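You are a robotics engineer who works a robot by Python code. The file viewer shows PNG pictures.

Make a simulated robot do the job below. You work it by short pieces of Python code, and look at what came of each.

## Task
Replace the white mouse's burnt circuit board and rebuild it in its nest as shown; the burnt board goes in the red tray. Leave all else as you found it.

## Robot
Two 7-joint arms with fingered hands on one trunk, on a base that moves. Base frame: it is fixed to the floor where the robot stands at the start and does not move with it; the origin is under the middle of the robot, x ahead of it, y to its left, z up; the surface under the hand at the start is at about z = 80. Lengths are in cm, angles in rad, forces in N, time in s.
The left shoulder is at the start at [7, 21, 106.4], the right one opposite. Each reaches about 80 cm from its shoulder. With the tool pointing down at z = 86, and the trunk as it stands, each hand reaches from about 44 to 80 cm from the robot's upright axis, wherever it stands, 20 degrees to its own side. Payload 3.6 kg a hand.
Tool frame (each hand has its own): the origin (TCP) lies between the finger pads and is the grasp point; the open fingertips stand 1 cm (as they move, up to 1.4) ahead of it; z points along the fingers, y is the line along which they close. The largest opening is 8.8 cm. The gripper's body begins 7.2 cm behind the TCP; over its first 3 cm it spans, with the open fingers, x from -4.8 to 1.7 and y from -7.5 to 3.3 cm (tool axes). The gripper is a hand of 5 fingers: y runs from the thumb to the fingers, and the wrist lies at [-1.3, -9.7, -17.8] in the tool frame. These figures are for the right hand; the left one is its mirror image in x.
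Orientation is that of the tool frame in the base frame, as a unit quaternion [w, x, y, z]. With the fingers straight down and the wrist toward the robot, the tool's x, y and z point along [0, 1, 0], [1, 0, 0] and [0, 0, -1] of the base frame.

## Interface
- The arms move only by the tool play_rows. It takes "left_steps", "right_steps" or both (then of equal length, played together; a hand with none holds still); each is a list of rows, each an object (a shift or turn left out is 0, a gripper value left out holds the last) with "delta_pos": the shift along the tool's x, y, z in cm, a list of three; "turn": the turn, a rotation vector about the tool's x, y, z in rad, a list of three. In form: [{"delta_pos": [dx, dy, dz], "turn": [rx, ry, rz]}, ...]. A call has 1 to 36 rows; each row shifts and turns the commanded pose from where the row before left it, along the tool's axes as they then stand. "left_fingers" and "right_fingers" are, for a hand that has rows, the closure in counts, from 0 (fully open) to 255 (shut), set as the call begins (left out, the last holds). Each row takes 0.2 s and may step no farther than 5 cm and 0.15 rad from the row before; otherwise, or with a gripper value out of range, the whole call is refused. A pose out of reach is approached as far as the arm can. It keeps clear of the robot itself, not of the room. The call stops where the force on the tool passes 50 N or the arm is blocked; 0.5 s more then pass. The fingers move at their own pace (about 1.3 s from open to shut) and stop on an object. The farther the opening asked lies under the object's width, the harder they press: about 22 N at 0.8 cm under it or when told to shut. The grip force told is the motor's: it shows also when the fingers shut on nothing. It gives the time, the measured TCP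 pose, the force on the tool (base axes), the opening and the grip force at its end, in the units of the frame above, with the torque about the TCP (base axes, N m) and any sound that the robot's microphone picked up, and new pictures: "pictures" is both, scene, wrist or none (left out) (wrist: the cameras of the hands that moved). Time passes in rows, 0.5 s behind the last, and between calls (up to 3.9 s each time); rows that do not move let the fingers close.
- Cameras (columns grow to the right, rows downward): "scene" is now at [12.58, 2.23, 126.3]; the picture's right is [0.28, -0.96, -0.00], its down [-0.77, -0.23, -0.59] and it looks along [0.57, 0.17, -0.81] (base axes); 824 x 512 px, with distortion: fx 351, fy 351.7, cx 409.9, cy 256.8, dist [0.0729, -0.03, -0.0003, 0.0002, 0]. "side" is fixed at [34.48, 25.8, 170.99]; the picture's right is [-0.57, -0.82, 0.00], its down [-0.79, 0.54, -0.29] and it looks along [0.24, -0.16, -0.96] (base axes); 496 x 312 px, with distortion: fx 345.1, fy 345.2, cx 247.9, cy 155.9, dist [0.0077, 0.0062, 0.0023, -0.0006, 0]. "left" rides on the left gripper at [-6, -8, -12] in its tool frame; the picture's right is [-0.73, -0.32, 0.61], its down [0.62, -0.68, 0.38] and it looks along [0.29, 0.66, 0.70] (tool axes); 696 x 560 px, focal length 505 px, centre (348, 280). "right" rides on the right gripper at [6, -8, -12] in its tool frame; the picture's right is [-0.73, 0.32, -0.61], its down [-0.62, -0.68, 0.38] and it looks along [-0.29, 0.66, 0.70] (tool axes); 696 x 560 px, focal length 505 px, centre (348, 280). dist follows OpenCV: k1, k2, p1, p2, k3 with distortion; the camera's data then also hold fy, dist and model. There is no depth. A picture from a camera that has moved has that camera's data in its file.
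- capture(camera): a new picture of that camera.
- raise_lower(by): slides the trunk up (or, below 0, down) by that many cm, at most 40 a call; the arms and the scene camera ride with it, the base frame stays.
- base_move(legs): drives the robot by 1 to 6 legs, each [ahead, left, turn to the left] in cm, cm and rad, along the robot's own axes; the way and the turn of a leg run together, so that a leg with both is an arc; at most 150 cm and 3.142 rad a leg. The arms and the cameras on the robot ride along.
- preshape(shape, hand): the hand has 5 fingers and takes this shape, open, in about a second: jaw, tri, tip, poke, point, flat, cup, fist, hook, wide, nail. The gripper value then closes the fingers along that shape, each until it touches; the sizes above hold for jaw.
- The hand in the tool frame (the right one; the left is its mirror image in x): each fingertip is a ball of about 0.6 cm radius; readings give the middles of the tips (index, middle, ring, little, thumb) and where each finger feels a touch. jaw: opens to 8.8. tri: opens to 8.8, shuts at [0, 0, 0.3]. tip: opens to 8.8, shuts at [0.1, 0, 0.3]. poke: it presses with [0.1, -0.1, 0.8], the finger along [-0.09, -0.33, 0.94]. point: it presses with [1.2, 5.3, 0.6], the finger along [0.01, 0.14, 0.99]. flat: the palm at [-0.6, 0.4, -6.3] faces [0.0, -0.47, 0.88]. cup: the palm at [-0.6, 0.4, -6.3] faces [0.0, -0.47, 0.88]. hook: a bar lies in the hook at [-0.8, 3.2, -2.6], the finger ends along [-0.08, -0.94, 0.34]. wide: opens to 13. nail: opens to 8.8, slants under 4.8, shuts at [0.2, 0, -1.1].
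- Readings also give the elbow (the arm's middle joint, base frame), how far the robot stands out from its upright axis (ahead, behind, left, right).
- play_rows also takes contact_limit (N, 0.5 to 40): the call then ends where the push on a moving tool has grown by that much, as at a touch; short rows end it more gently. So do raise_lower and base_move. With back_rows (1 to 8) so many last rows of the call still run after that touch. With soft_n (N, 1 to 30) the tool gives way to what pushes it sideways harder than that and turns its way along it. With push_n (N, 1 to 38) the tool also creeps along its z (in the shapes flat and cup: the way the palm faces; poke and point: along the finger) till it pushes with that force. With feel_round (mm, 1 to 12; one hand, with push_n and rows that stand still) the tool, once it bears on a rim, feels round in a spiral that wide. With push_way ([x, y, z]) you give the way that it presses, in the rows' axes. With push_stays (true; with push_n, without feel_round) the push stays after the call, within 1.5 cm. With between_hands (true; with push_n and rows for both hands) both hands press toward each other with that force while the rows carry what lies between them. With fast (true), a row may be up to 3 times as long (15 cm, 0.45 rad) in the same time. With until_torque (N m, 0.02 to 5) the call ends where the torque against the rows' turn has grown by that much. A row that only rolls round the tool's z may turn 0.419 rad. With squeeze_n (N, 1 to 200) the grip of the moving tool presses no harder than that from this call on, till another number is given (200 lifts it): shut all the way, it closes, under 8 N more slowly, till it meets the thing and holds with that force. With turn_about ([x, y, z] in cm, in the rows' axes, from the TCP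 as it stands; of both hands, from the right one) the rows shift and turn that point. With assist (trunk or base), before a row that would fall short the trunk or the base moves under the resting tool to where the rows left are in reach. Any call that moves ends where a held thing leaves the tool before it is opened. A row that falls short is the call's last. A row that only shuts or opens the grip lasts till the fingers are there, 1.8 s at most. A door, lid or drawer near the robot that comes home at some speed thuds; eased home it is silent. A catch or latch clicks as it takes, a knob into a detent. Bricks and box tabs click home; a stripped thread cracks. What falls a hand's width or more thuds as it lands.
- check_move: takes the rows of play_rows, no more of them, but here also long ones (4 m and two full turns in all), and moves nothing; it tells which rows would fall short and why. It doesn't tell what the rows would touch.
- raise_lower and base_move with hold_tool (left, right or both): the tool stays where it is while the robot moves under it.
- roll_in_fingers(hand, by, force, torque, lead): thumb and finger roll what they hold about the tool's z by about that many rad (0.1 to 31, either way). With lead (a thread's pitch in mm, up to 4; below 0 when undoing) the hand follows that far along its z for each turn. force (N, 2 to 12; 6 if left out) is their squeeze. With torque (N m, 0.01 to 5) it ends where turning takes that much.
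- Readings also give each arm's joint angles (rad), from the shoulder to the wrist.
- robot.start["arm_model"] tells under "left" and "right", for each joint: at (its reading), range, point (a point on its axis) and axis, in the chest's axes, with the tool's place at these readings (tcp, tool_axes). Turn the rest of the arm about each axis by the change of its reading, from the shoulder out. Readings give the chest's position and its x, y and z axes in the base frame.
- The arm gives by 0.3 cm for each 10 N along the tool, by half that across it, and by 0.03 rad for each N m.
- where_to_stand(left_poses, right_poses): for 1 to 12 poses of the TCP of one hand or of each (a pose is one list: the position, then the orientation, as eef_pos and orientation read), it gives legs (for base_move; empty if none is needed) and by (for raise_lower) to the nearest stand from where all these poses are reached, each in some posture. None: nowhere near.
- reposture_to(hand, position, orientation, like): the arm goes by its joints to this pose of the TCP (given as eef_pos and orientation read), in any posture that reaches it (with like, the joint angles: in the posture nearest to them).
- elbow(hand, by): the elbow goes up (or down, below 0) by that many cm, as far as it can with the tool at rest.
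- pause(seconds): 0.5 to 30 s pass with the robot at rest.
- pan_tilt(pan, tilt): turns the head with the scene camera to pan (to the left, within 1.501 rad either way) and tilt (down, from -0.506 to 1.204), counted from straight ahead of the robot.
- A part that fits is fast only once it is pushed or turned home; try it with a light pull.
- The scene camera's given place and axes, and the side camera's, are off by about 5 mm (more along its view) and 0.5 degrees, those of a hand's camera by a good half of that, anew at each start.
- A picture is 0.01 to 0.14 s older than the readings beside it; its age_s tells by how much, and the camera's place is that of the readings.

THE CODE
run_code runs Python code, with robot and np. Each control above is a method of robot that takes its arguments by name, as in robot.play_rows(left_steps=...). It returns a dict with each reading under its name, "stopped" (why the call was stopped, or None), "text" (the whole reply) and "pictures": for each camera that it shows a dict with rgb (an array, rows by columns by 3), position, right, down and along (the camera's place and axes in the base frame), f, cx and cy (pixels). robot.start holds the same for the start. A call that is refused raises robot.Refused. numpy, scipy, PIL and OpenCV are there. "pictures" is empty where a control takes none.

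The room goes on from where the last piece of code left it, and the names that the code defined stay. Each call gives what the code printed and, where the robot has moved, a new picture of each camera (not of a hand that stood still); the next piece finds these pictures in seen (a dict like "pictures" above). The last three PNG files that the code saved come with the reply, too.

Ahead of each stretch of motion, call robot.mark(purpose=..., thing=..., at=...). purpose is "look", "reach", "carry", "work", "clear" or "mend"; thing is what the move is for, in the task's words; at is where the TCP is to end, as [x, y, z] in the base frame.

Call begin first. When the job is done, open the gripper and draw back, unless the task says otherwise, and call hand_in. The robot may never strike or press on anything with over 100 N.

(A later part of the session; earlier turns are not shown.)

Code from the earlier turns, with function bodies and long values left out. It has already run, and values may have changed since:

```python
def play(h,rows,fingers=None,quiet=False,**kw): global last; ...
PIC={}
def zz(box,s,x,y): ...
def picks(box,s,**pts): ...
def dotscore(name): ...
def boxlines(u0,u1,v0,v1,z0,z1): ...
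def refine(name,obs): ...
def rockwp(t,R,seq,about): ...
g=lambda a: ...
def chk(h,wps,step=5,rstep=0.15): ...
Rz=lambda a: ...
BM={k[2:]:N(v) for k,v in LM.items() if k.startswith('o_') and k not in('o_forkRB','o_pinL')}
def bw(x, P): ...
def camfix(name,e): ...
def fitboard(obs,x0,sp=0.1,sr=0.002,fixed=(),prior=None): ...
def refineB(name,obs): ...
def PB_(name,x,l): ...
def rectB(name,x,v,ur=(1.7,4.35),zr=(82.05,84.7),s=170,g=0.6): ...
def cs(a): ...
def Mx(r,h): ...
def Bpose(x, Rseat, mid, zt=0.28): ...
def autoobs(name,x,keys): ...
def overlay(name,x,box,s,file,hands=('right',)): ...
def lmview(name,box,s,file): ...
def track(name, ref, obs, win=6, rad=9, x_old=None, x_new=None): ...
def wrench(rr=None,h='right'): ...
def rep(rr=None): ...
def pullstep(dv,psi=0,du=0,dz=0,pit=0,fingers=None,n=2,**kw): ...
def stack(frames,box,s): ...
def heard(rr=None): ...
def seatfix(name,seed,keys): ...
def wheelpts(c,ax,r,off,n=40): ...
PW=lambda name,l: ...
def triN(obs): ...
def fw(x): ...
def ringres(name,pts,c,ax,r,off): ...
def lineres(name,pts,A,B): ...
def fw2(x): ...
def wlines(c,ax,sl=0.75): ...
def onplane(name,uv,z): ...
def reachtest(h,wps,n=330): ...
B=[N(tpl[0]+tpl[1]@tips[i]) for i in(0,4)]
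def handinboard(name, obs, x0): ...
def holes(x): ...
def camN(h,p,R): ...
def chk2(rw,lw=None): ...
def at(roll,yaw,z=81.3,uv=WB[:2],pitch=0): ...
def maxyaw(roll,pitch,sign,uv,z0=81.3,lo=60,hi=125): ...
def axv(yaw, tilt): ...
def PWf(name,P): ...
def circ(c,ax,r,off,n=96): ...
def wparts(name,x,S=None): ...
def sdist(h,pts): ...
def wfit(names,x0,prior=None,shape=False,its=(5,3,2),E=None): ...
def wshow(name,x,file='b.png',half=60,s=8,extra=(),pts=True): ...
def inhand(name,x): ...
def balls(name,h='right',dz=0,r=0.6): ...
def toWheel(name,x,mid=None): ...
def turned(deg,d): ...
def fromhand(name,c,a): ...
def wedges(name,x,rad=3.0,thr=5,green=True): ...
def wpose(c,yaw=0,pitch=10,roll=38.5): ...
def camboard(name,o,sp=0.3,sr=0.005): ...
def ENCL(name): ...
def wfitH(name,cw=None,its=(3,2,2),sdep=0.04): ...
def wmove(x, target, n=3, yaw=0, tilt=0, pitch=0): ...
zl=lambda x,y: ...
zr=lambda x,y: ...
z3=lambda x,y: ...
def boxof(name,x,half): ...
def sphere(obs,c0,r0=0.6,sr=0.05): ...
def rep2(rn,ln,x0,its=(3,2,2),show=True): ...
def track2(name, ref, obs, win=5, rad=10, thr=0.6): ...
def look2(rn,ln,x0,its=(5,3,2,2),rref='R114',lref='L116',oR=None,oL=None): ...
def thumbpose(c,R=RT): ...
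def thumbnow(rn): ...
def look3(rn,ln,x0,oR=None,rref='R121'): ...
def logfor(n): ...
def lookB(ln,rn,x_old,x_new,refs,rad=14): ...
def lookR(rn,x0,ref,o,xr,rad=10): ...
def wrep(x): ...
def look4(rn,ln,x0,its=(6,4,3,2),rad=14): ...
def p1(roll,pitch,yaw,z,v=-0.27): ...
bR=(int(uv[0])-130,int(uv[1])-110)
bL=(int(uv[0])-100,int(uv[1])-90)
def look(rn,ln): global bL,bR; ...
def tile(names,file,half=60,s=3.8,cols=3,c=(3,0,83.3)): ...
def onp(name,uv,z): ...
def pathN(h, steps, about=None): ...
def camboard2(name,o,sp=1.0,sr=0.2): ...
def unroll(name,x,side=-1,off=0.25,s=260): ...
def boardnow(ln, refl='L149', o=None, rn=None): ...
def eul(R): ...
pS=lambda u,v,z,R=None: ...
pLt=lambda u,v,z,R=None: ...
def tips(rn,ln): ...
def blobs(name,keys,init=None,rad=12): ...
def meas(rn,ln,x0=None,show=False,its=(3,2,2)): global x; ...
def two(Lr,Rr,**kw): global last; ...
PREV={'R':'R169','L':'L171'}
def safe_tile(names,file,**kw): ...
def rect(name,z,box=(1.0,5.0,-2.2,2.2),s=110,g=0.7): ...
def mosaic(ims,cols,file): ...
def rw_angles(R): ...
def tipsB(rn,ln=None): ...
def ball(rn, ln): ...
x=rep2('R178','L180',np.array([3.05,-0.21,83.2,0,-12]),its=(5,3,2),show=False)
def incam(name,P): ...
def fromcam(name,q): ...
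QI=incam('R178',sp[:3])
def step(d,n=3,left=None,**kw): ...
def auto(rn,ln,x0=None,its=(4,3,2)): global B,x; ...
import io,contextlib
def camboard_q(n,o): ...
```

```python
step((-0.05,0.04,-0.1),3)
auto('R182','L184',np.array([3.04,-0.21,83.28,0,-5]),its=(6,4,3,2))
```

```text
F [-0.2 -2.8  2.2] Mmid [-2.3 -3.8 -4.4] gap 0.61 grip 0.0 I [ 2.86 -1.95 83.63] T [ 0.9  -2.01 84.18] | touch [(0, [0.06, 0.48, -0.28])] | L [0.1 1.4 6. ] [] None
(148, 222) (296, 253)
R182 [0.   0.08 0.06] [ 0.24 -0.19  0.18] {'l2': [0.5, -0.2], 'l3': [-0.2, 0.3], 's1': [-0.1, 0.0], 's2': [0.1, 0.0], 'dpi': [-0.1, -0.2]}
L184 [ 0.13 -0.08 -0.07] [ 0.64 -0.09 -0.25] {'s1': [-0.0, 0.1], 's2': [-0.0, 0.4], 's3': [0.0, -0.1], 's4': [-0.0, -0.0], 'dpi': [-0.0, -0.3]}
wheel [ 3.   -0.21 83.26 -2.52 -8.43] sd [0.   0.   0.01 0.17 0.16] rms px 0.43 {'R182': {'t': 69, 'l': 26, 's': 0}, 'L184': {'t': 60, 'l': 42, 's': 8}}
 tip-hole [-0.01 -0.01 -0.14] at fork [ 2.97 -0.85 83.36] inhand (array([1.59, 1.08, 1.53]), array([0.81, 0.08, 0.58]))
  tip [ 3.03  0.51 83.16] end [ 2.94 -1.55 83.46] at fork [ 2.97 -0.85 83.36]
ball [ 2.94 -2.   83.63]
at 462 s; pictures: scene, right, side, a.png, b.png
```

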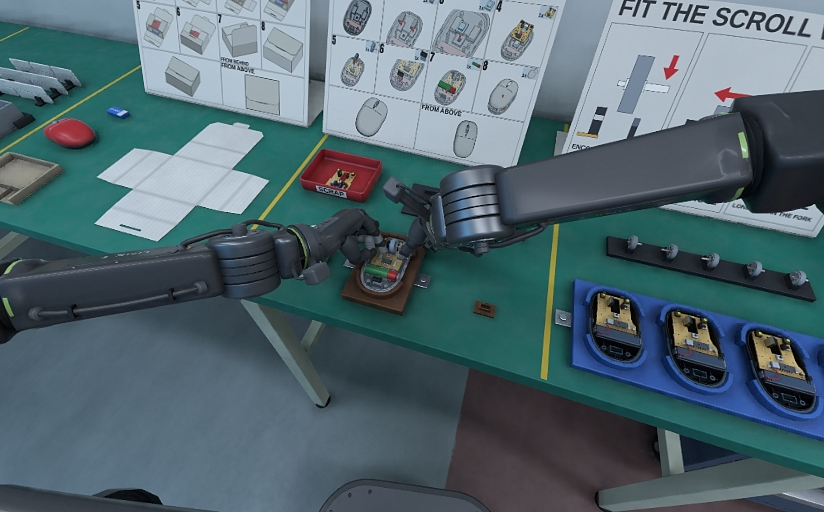

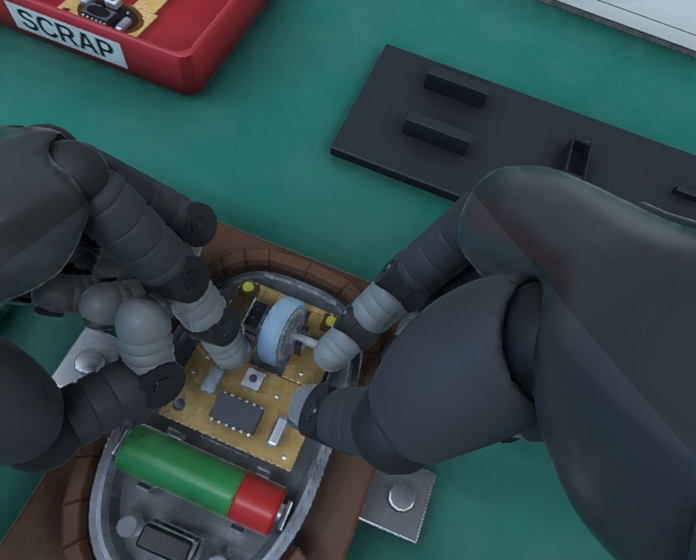

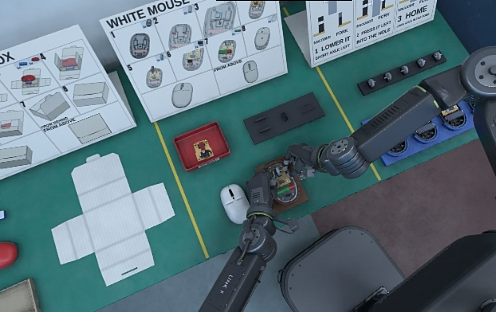

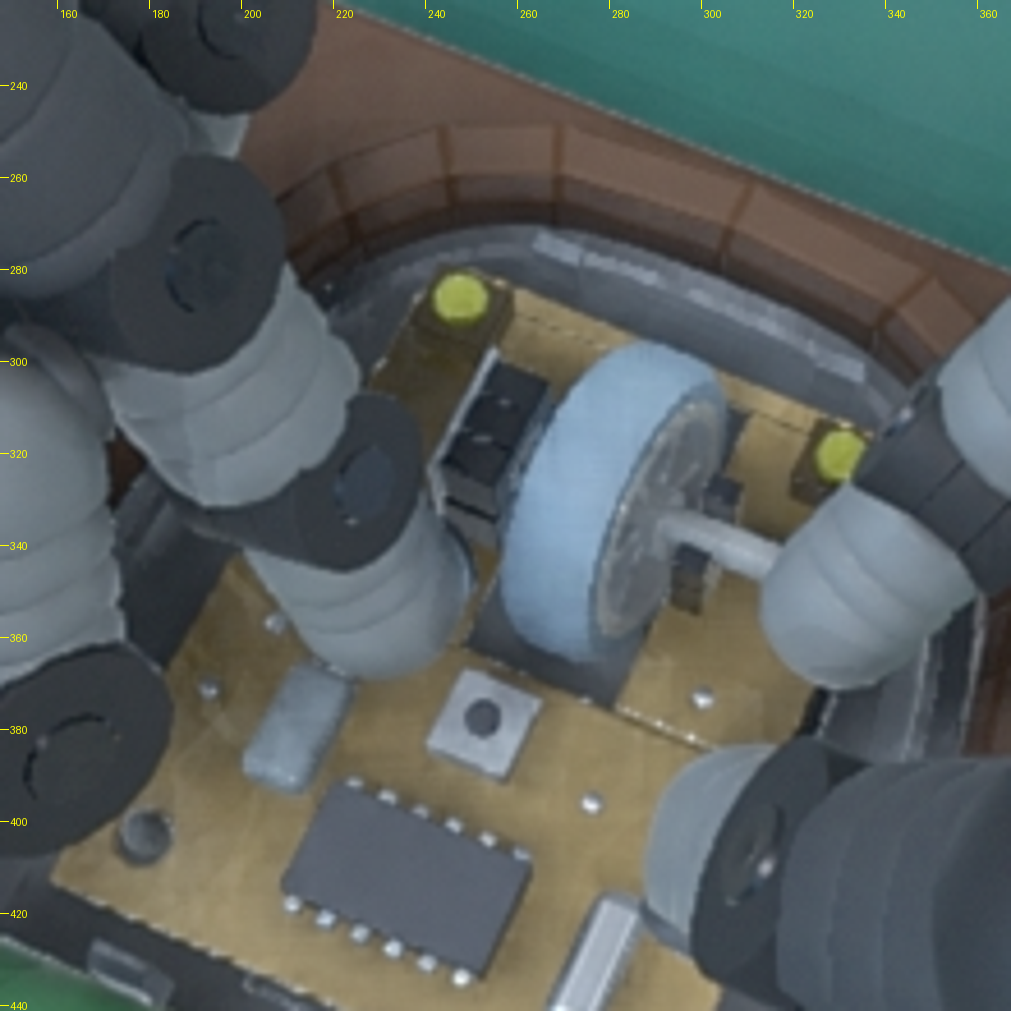

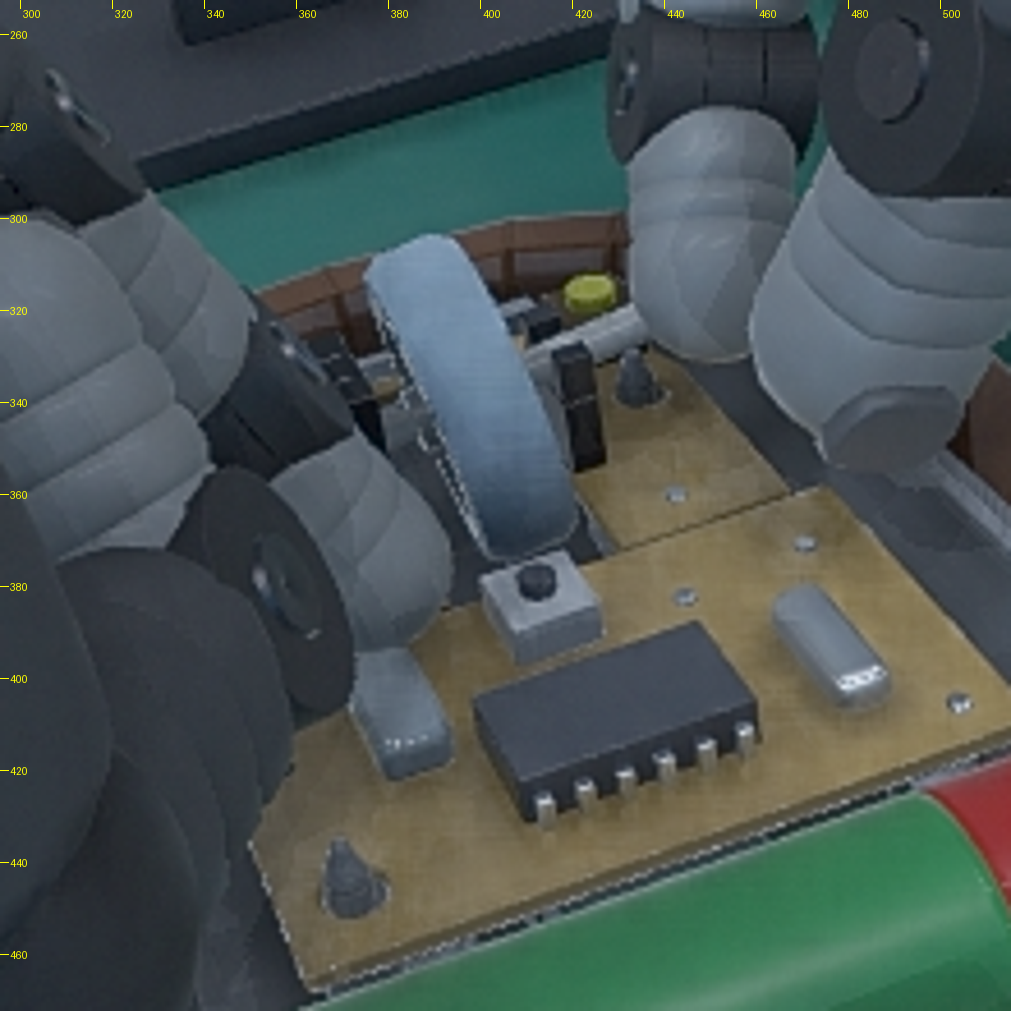

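```python
step([(0.03,-0.13,0.08),(0.08,-0.02,0.45),(0.09,0.2,0.52)],2)
auto('R183','L185',np.array([3.04,-0.21,83.22,0,-10]),its=(6,4,3,2))
```

```text
F [-0.6  0.2 -0.8] Mmid [ 3.7  2.7 -1.1] gap 0.92 grip 0.0 I [ 3.17 -1.67 84.28] T [ 1.09 -1.7  84.74] | touch [] | L [-0.6 -0.3  7.1] [] None
(158, 229) (295, 252)
R183 [ 0.05 -0.03 -0.01] [ 0.38 -0.04  0.65] {'l2': [0.4, -0.1], 'l3': [-0.2, 0.2], 's1': [-0.2, 0.8], 's2': [-0.1, 0.3], 's4': [0.7, -3.1], 'dpi': [-0.2, -0.5]}
L185 [ 0.09 -0.03 -0.1 ] [ 0.7  -0.36 -0.1 ] {'s1': [-0.0, 0.1], 's2': [-0.0, 0.3], 's3': [-0.0, -0.1], 's4': [0.1, -0.0], 'dpi': [-0.1, -0.2]}
wheel [  2.98  -0.21  83.22   0.49 -12.1 ] sd [0.01 0.   0.01 0.19 0.18] rms px 0.47 {'R183': {'t': 63, 'l': 10, 's': 0}, 'L185': {'t': 67, 'l': 37, 's': 9}}
 tip-hole [-0.06 -0.02 -0.24] at fork [ 2.98 -0.85 83.35] inhand (array([1.05, 1.21, 1.82]), array([0.77, 0.05, 0.63]))
  tip [ 2.97  0.51 83.06] end [ 2.99 -1.53 83.5 ] at fork [ 2.98 -0.85 83.35]
ball [ 2.94 -1.65 84.12]
at 464 s; pictures: scene, right, side, a.png, b.png
```

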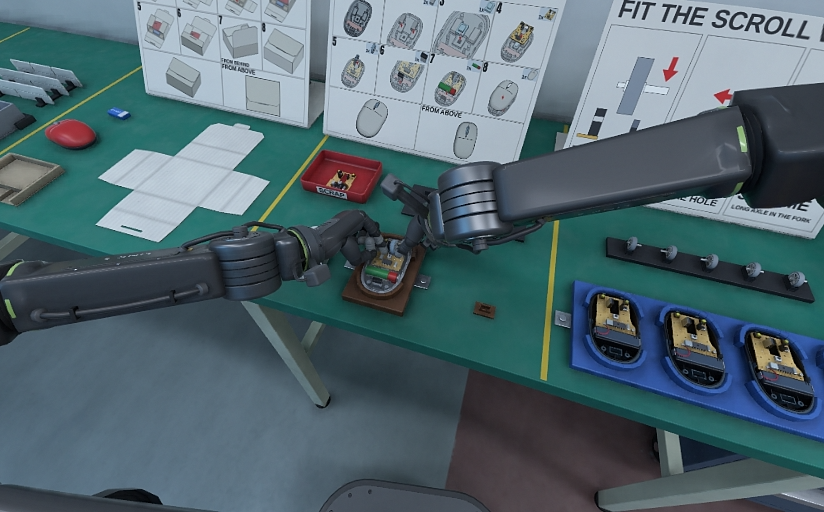

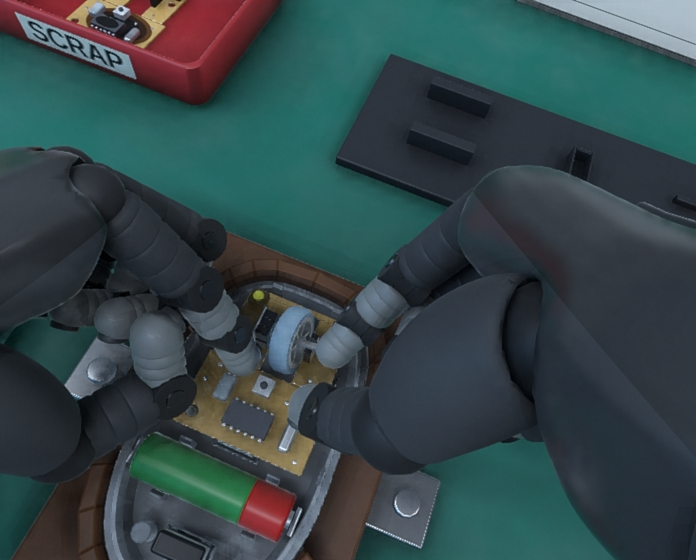

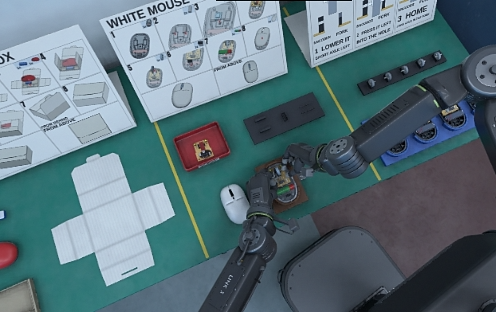

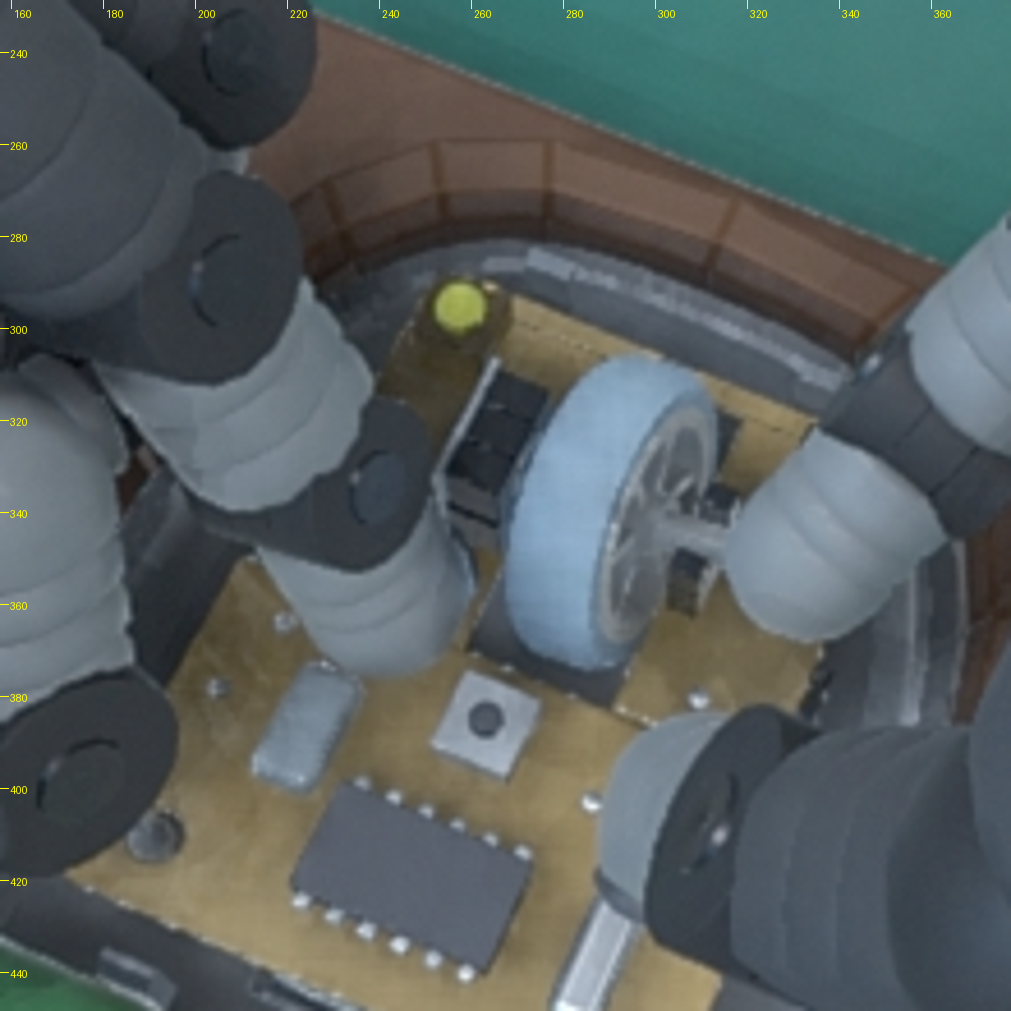

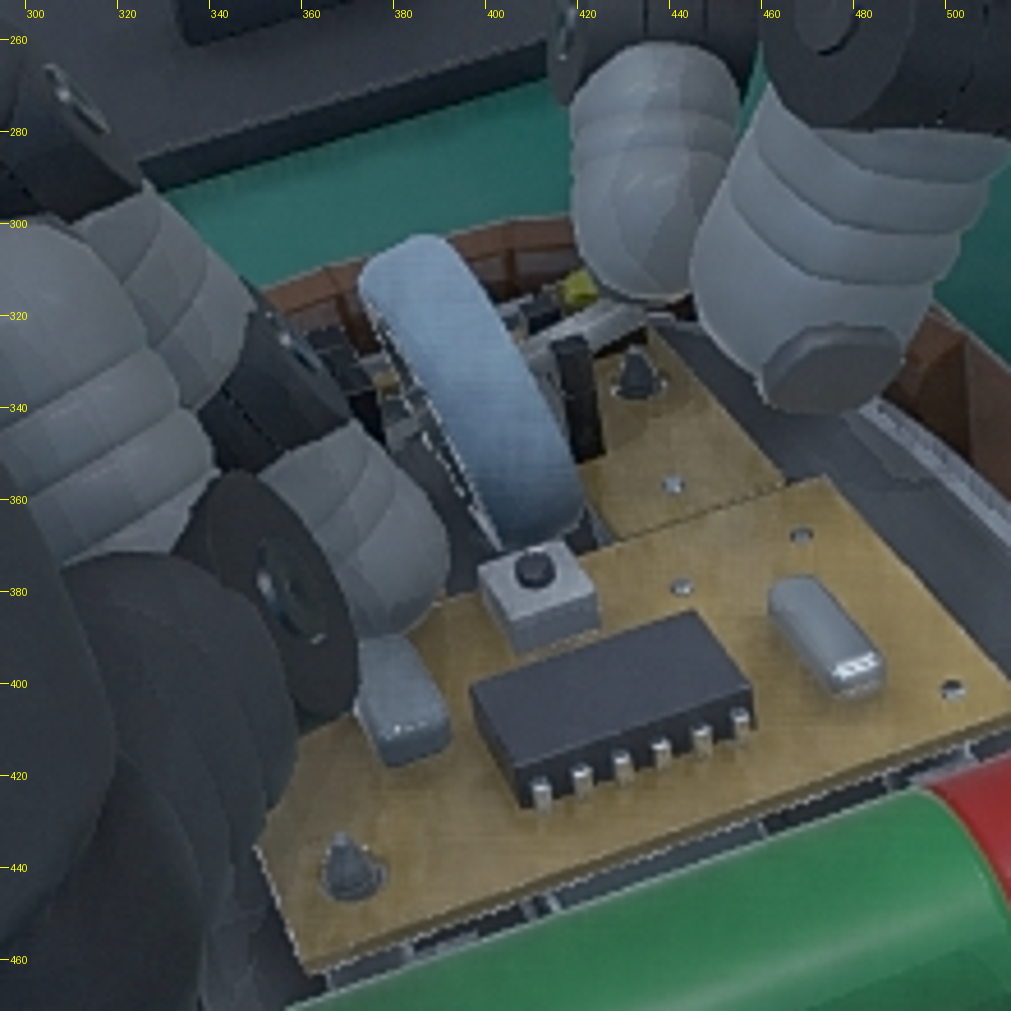

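```python
camboard('R183',picks(bR,4.6,dpi=(485,719),l2=(286,621),l3=(218,687),hL=(155,836),swL=(461,306),s1=(699,697),s2=(592,802)))
camboard('L185',picks(bL,4.6,dpi=(535,569),s1=(673,485),s2=(681,586),s3=(953,688),s4=(802,535),hL=(353,873),icRR=(752,687)))
x=rep2('R183','L185',x,its=(3,2,2),show=False);wrep(x)
ob={'R183':[zz(bR,4.6,*p) for p in [(725,553),(735,596),(762,628),(802,640),(840,633),(742,505)]],
    'L185':[zz(bL,4.6,*p) for p in [(572,205),(580,250),(608,284),(650,299),(688,293)]]}
sp=sphere(ob,(3,-1.7,84.1),0.57,0.01);print(fromcam('R183',QI).round(2))
```

```text
R183 [ 0.09  0.05 -0.02] [0.2  0.09 0.45] {'dpi': [0.1, -0.3], 'l2': [-0.3, 0.5], 'l3': [0.1, 0.2], 'hL': [-0.0, -0.3], 'swL': [-0.0, -0.2], 's1': [0.0, 0.4], 's2': [-0.0, -0.1]}
L185 [ 0.11  0.29 -0.14] [-0.34 -0.21  0.44] {'dpi': [-0.2, -0.1], 's1': [0.1, 0.1], 's2': [-0.0, -0.1], 's3': [0.0, -0.0], 's4': [0.1, -0.1], 'hL': [0.2, 0.0], 'icRR': [-0.1, 0.3]}
wheel [  2.97  -0.21  83.2    0.58 -12.77] sd [0.01 0.   0.01 0.18 0.16] rms px 0.35 {'R183': {'t': 62, 'l': 8, 's': 0}, 'L185': {'t': 65, 'l': 36, 's': 10}}
 tip-hole [-0.07 -0.02 -0.26] at fork [ 2.98 -0.85 83.35] inhand (array([1.05, 1.22, 1.83]), array([0.76, 0.05, 0.65]))
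  tip [ 2.97  0.5  83.04] end [ 2.99 -1.53 83.5 ] at fork [ 2.98 -0.85 83.35]
[ 2.89 -1.68 84.23  0.57] [ 0.   -0.    0.01 -0.   -0.01  0.   -0.   -0.01 -0.    0.    0.   -0.  ]
[ 2.92 -1.66 84.11]
at 464 s; pictures: none, as the robot has not moved
```

```python
step([(0.13,-0.09,0),(0.13,-0.09,-0.16)],2)
auto('R184','L186',np.array([3.0,-0.21,83.27,0,-6]),its=(6,4,3,2))
```

```text
F [-0.6 -0.1 -0.3] Mmid [-0.9 -0.3  2.9] gap 0.92 grip 0.1 I [ 3.26 -1.68 84.16] T [ 1.18 -1.71 84.62] | touch [] | L [0.6 0.  6.7] [] None
(153, 231) (294, 249)
R184 [0.03 0.2  0.01] [-0.31 -0.14  0.35] {'l2': [0.5, -0.1], 'l3': [0.0, 0.5], 's1': [-0.1, 0.4], 's2': [0.3, 0.3], 's4': [-3.6, -0.1], 'dpi': [-0.0, -0.2], 'swL': [-0.2, -1.4]}
L186 [ 0.03 -0.14 -0.08] [ 0.64 -0.22  0.03] {'s1': [0.3, 0.0], 's2': [-0.1, 0.6], 's3': [0.1, -0.1], 's4': [-0.1, 0.0], 'dpi': [-0.1, -0.2]}
wheel [ 3.01 -0.23 83.32  1.74 -1.84] sd [0.   0.   0.01 0.15 0.16] rms px 0.39 {'R184': {'t': 67, 'l': 26, 's': 7}, 'L186': {'t': 82, 'l': 35, 's': 3}}
 tip-hole [-0.05 -0.02  0.  ] at fork [ 3.03 -0.85 83.35] inhand (array([1.2 , 1.03, 1.71]), array([ 0.87, -0.02,  0.5 ]))
  tip [ 2.99  0.5  83.3 ] end [ 3.05 -1.58 83.37] at fork [ 3.03 -0.85 83.35]
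ball [ 3.09 -1.76 84.01]
at 466 s; pictures: scene, side, a.png, b.png
```

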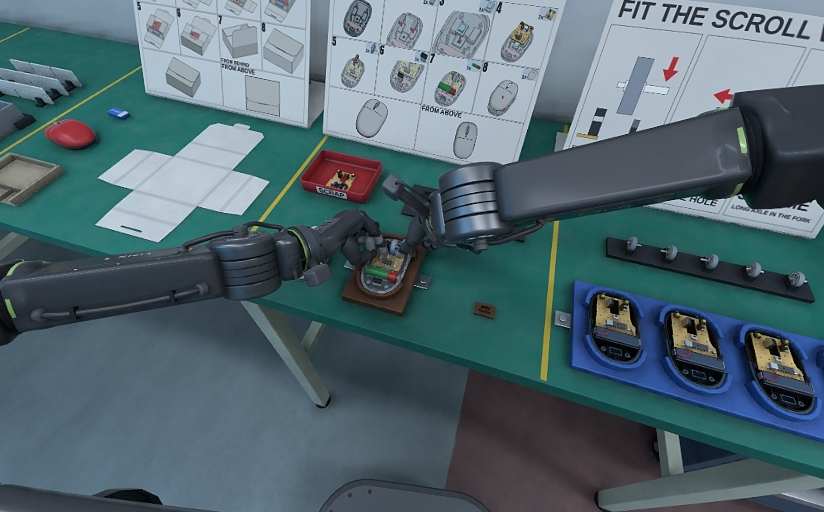

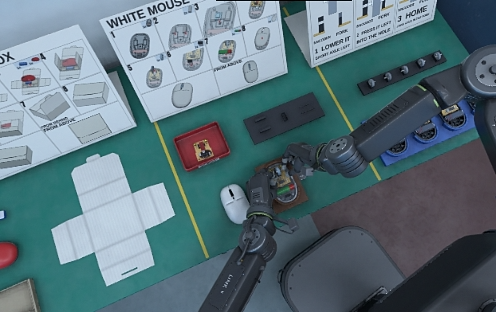

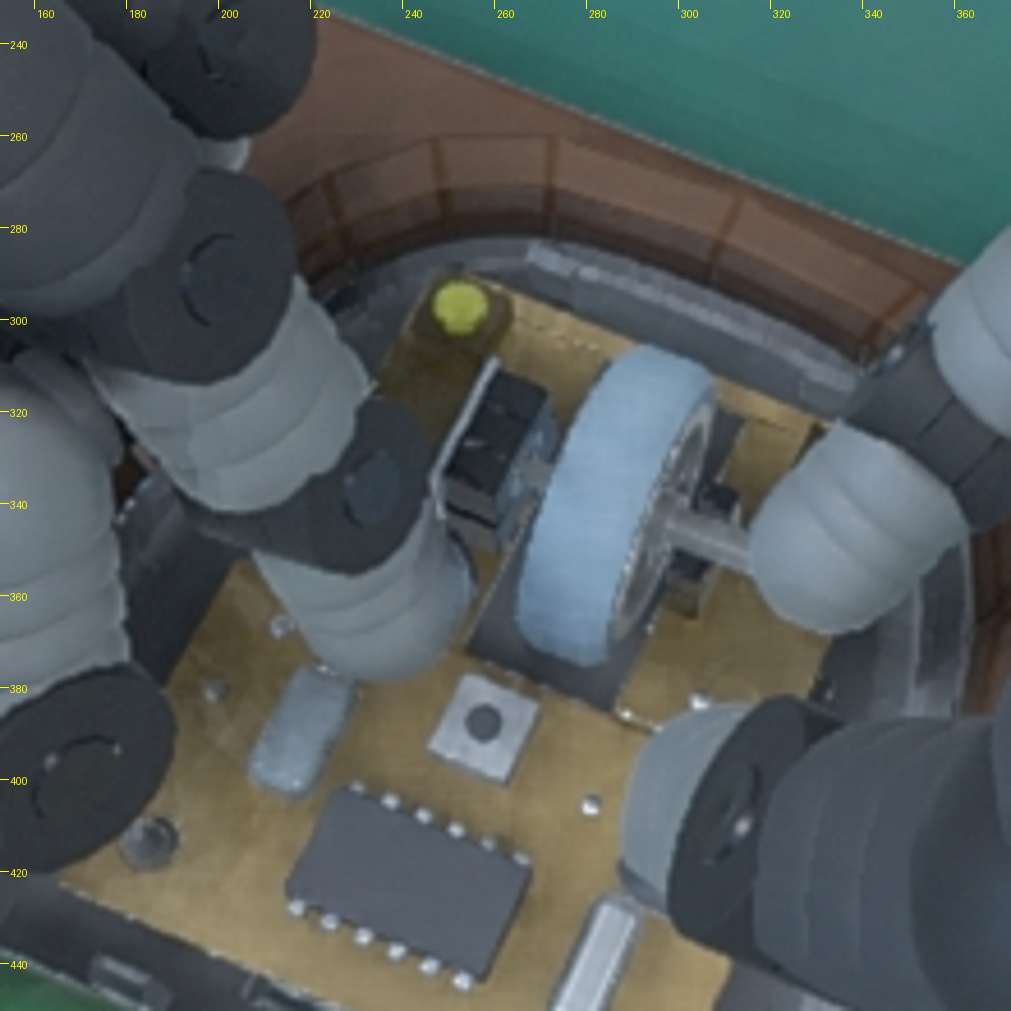

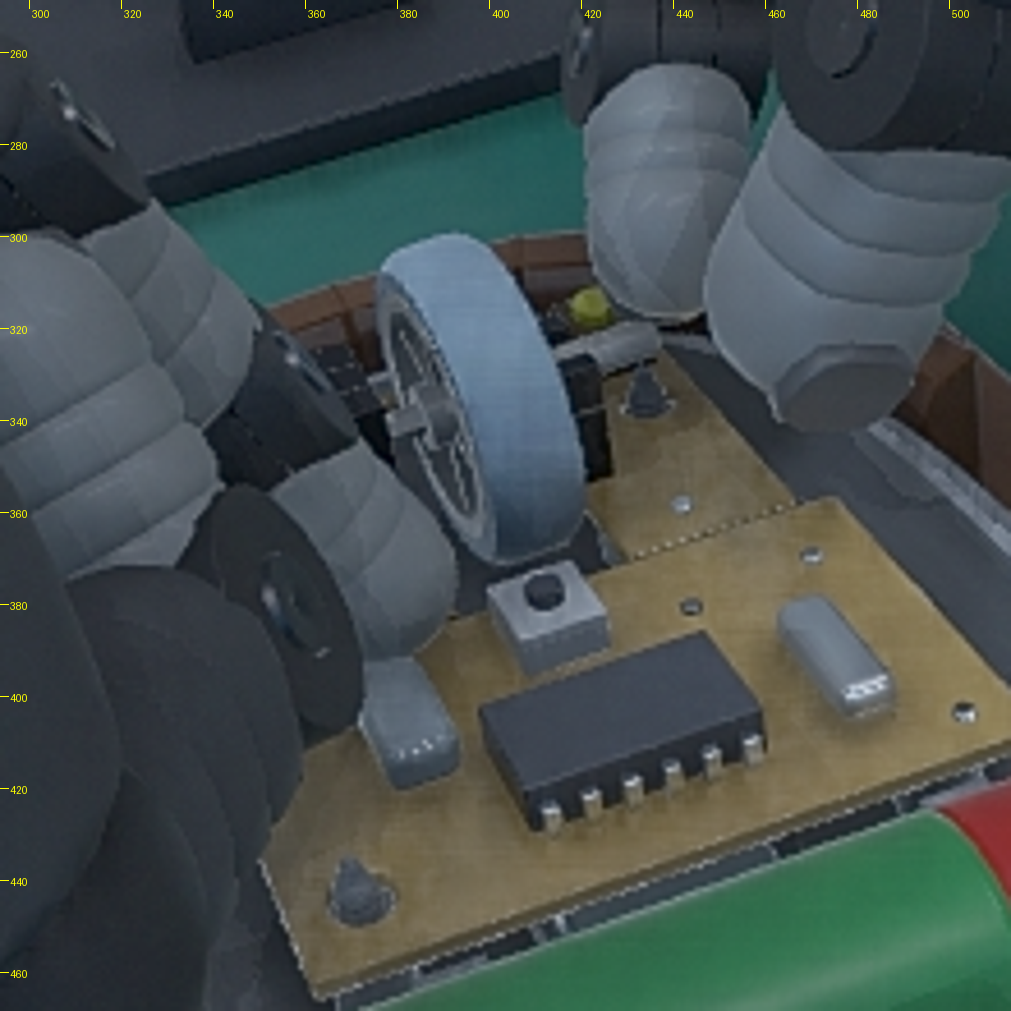

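```python
step([(0,0.1,0.0),(0,0.17,-0.05)],2)
auto('R185','L187',np.array([3.02,-0.12,83.33,0,-1]),its=(6,4,3,2))
```

```text
F [-1.  -0.2  0.5] Mmid [-0.3  0.8 -2.2] gap 0.92 grip 0.1 I [ 3.14 -1.49 84.14] T [ 1.06 -1.52 84.6 ] | touch [] | L [0.5 0.5 5. ] [] None
(154, 234) (294, 247)
R185 [-0.13  0.06 -0.06] [-0.09 -0.33  0.66] {'l2': [0.3, 0.3], 'l3': [0.4, -0.1], 's2': [-0.4, -0.1], 's4': [0.4, 4.0], 'dpi': [-0.4, -0.2], 'swL': [-0.4, -0.2]}
L187 [ 0.03 -0.1   0.07] [ 0.4  -0.12 -0.  ] {'s1': [0.0, 0.1], 's2': [-0.1, 0.3], 's3': [0.0, -0.1], 's4': [0.0, -0.0], 'dpi': [-0.0, -0.2]}
wheel [ 3.04 -0.18 83.32 -3.59 -2.02] sd [0.01 0.   0.01 0.15 0.18] rms px 0.65 {'R185': {'t': 69, 'l': 25, 's': 8}, 'L187': {'t': 79, 'l': 39, 's': 4}}
 tip-hole [ 0.05  0.02 -0.01] at fork [ 3.   -0.85 83.34] inhand (array([1.02, 1.04, 1.78]), array([0.88, 0.07, 0.48]))
  tip [ 3.08  0.55 83.29] end [ 2.95 -1.53 83.36] at fork [ 3.   -0.85 83.34]
ball [ 3.14 -1.58 84.15]
at 467 s; pictures: scene, side, a.png, b.png
```

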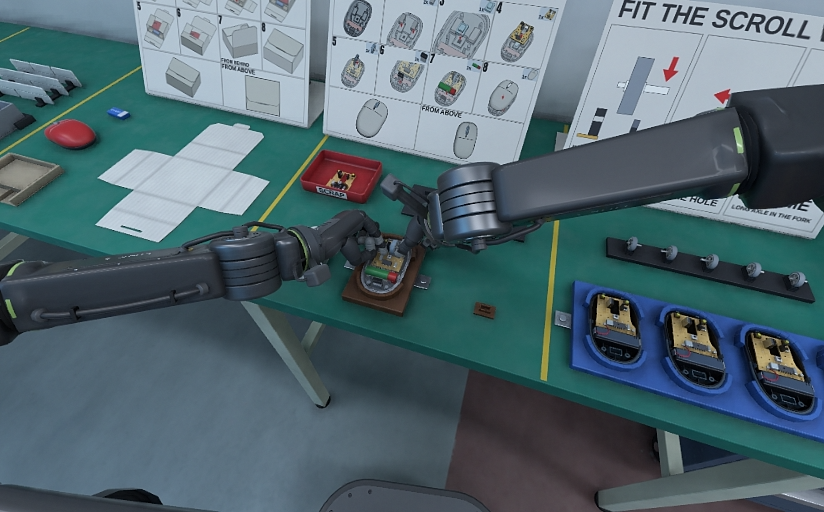

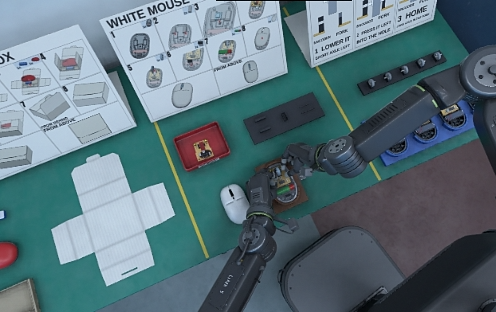

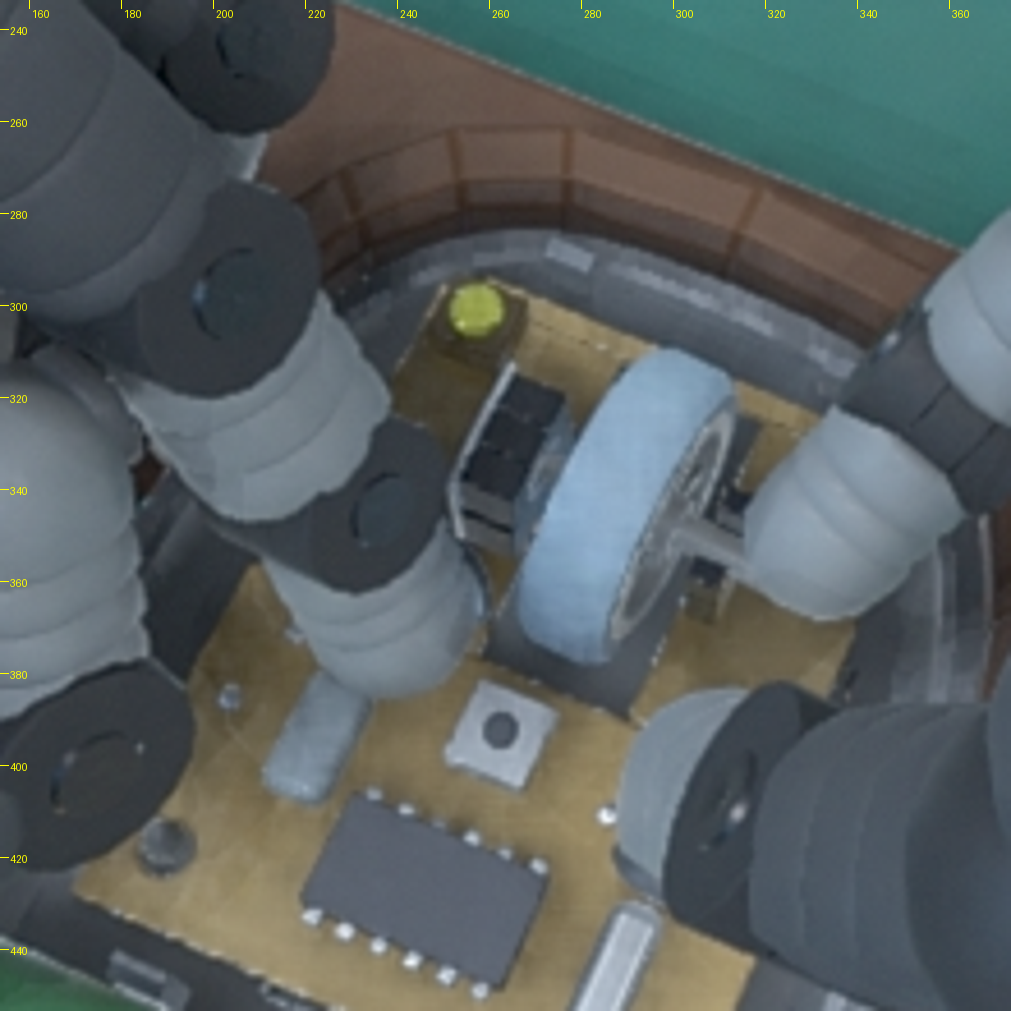

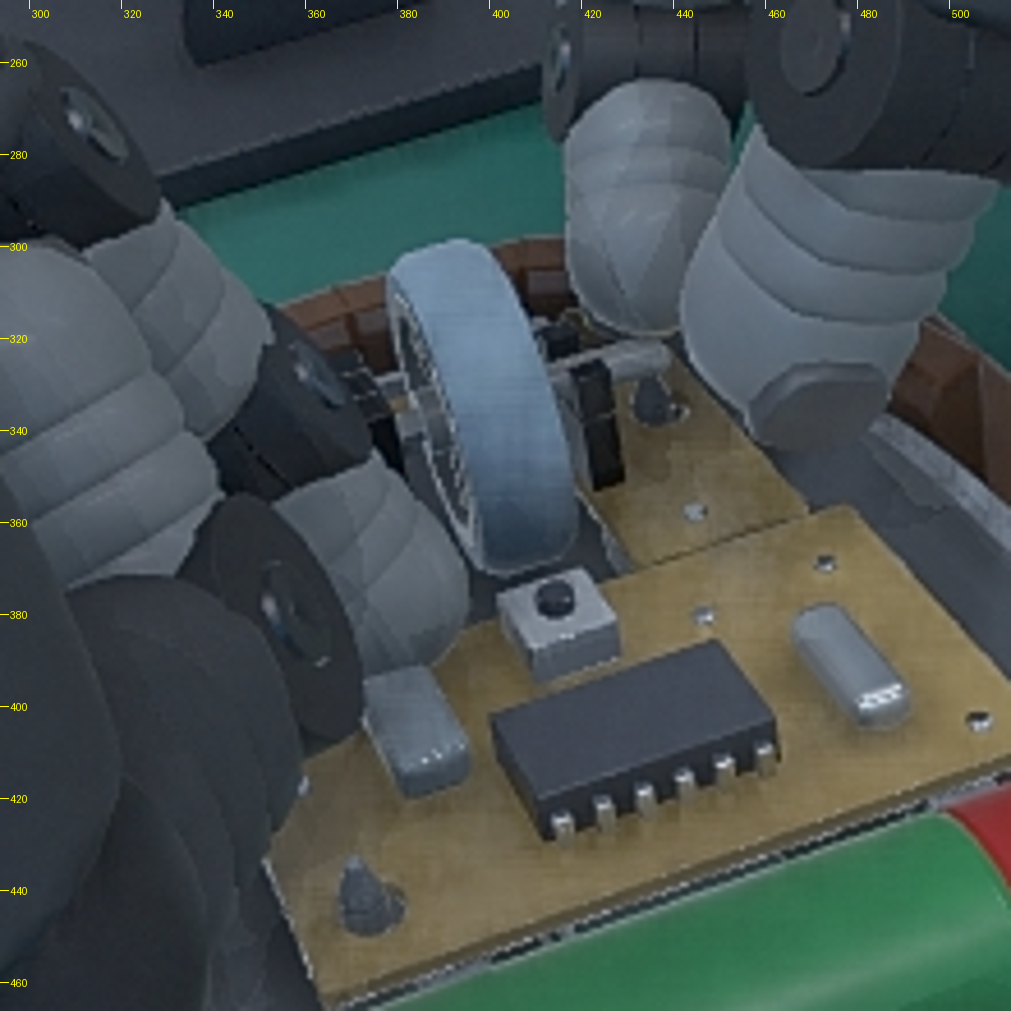

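```python
camboard('R185',picks(bR,4.6,dpi=(500,730),l3=(229,697),hL=(166,846),swL=(477,309),s2=(607,815)))
camboard('L187',picks(bL,4.6,dpi=(556,597),s1=(695,512),s2=(703,615),s3=(979,719),s4=(825,562),hL=(378,907),icRR=(776,716)))
x=rep2('R185','L187',x,its=(3,2,2),show=False);wrep(x)
ob={'R185':[zz(bR,4.6,*p) for p in [(745,530),(755,573),(782,606),(822,619),(860,611),(762,483)]],
    'L187':[zz(bL,4.6,*p) for p in [(565,235),(573,282),(601,318),(643,334),(678,330)]]}
sp=sphere(ob,(3,-1.6,84.1),0.57,0.01);print(fromcam('R185',QI).round(2))
```

```text
R185 [-0.04 -0.04  0.1 ] [0.33 0.12 0.84] {'dpi': [-0.0, -0.2], 'l3': [0.2, 0.1], 'hL': [-0.3, 0.1], 'swL': [0.1, 0.1], 's2': [-0.0, -0.1]}
L187 [-0.02  0.02 -0.09] [-0.02 -0.18  0.22] {'dpi': [-0.0, 0.2], 's1': [-0.1, 0.0], 's2': [0.1, -0.2], 's3': [-0.0, -0.3], 's4': [0.0, 0.0], 'hL': [-0.1, -0.1], 'icRR': [0.1, 0.7]}
wheel [ 3.03 -0.17 83.32 -3.42 -1.94] sd [0.01 0.   0.01 0.14 0.16] rms px 0.52 {'R185': {'t': 69, 'l': 26, 's': 9}, 'L187': {'t': 79, 'l': 38, 's': 4}}
 tip-hole [ 0.04  0.04 -0.01] at fork [ 2.99 -0.85 83.34] inhand (array([1.07, 0.98, 1.67]), array([0.88, 0.08, 0.48]))
  tip [ 3.07  0.56 83.29] end [ 2.95 -1.52 83.36] at fork [ 2.99 -0.85 83.34]
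[ 3.18 -1.58 84.03  0.57] [ 0.   -0.01  0.01  0.   -0.01  0.01  0.01 -0.01 -0.01  0.    0.01  0.  ]
[ 3.18 -1.56 84.02]
at 467 s; pictures: none, as the robot has not moved
```

```python
rows=pathN('right',[((0,-0.05,0.1),(0,0,0),1),((-0.12,-0.56,-0.02),(0,0,0),1),((-0.17,-0.66,-0.48),(0,0,0),2),((-0.16,-0.34,-0.54),(0,0,0),4)])
play('right',rows,quiet=True);rep()
auto('R186','L188',np.array([3.02,-0.05,83.33,0,-1]),its=(6,4,3,2))
```

```text
F [ 0.6 -1.7  0.2] Mmid [-2.4 -1.4 -5.1] gap 0.93 grip 0.0 I [ 3.07 -2.03 83.52] T [ 1.1  -1.91 84.05] | touch [(0, [0.03, 0.61, -0.1])] | L [0.3 0.3 6.1] [] None
(150, 218) (293, 248)
R186 [ 0.05 -0.13 -0.02] [ 0.16 -0.2   0.65] {'l2': [0.8, -0.3], 'l3': [-0.2, 0.7], 's1': [-0.0, 0.8], 's2': [-0.3, 0.2], 's4': [2.4, -1.8], 'dpi': [-0.2, -0.3]}
L188 [ 0.05 -0.14  0.04] [ 0.5  -0.24 -0.26] {'s1': [0.1, 0.1], 's2': [-0.0, 0.5], 's3': [0.0, -0.1], 's4': [-0.1, -0.0], 'dpi': [-0.1, -0.3]}
wheel [ 3.04 -0.21 83.29 -4.61 -6.83] sd [0.01 0.   0.01 0.2  0.2 ] rms px 0.73 {'R186': {'t': 67, 'l': 26, 's': 4}, 'L188': {'t': 66, 'l': 33, 's': 9}}
 tip-hole [ 0.06 -0.01 -0.1 ] at fork [ 2.99 -0.85 83.36] inhand (array([1.55, 1.  , 1.43]), array([0.83, 0.11, 0.54]))
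  tip [ 3.1   0.52 83.2 ] end [ 2.93 -1.55 83.45] at fork [ 2.99 -0.85 83.36]
ball [ 3.05 -1.92 83.58]
at 470 s; pictures: scene, right, side, a.png, b.png
```

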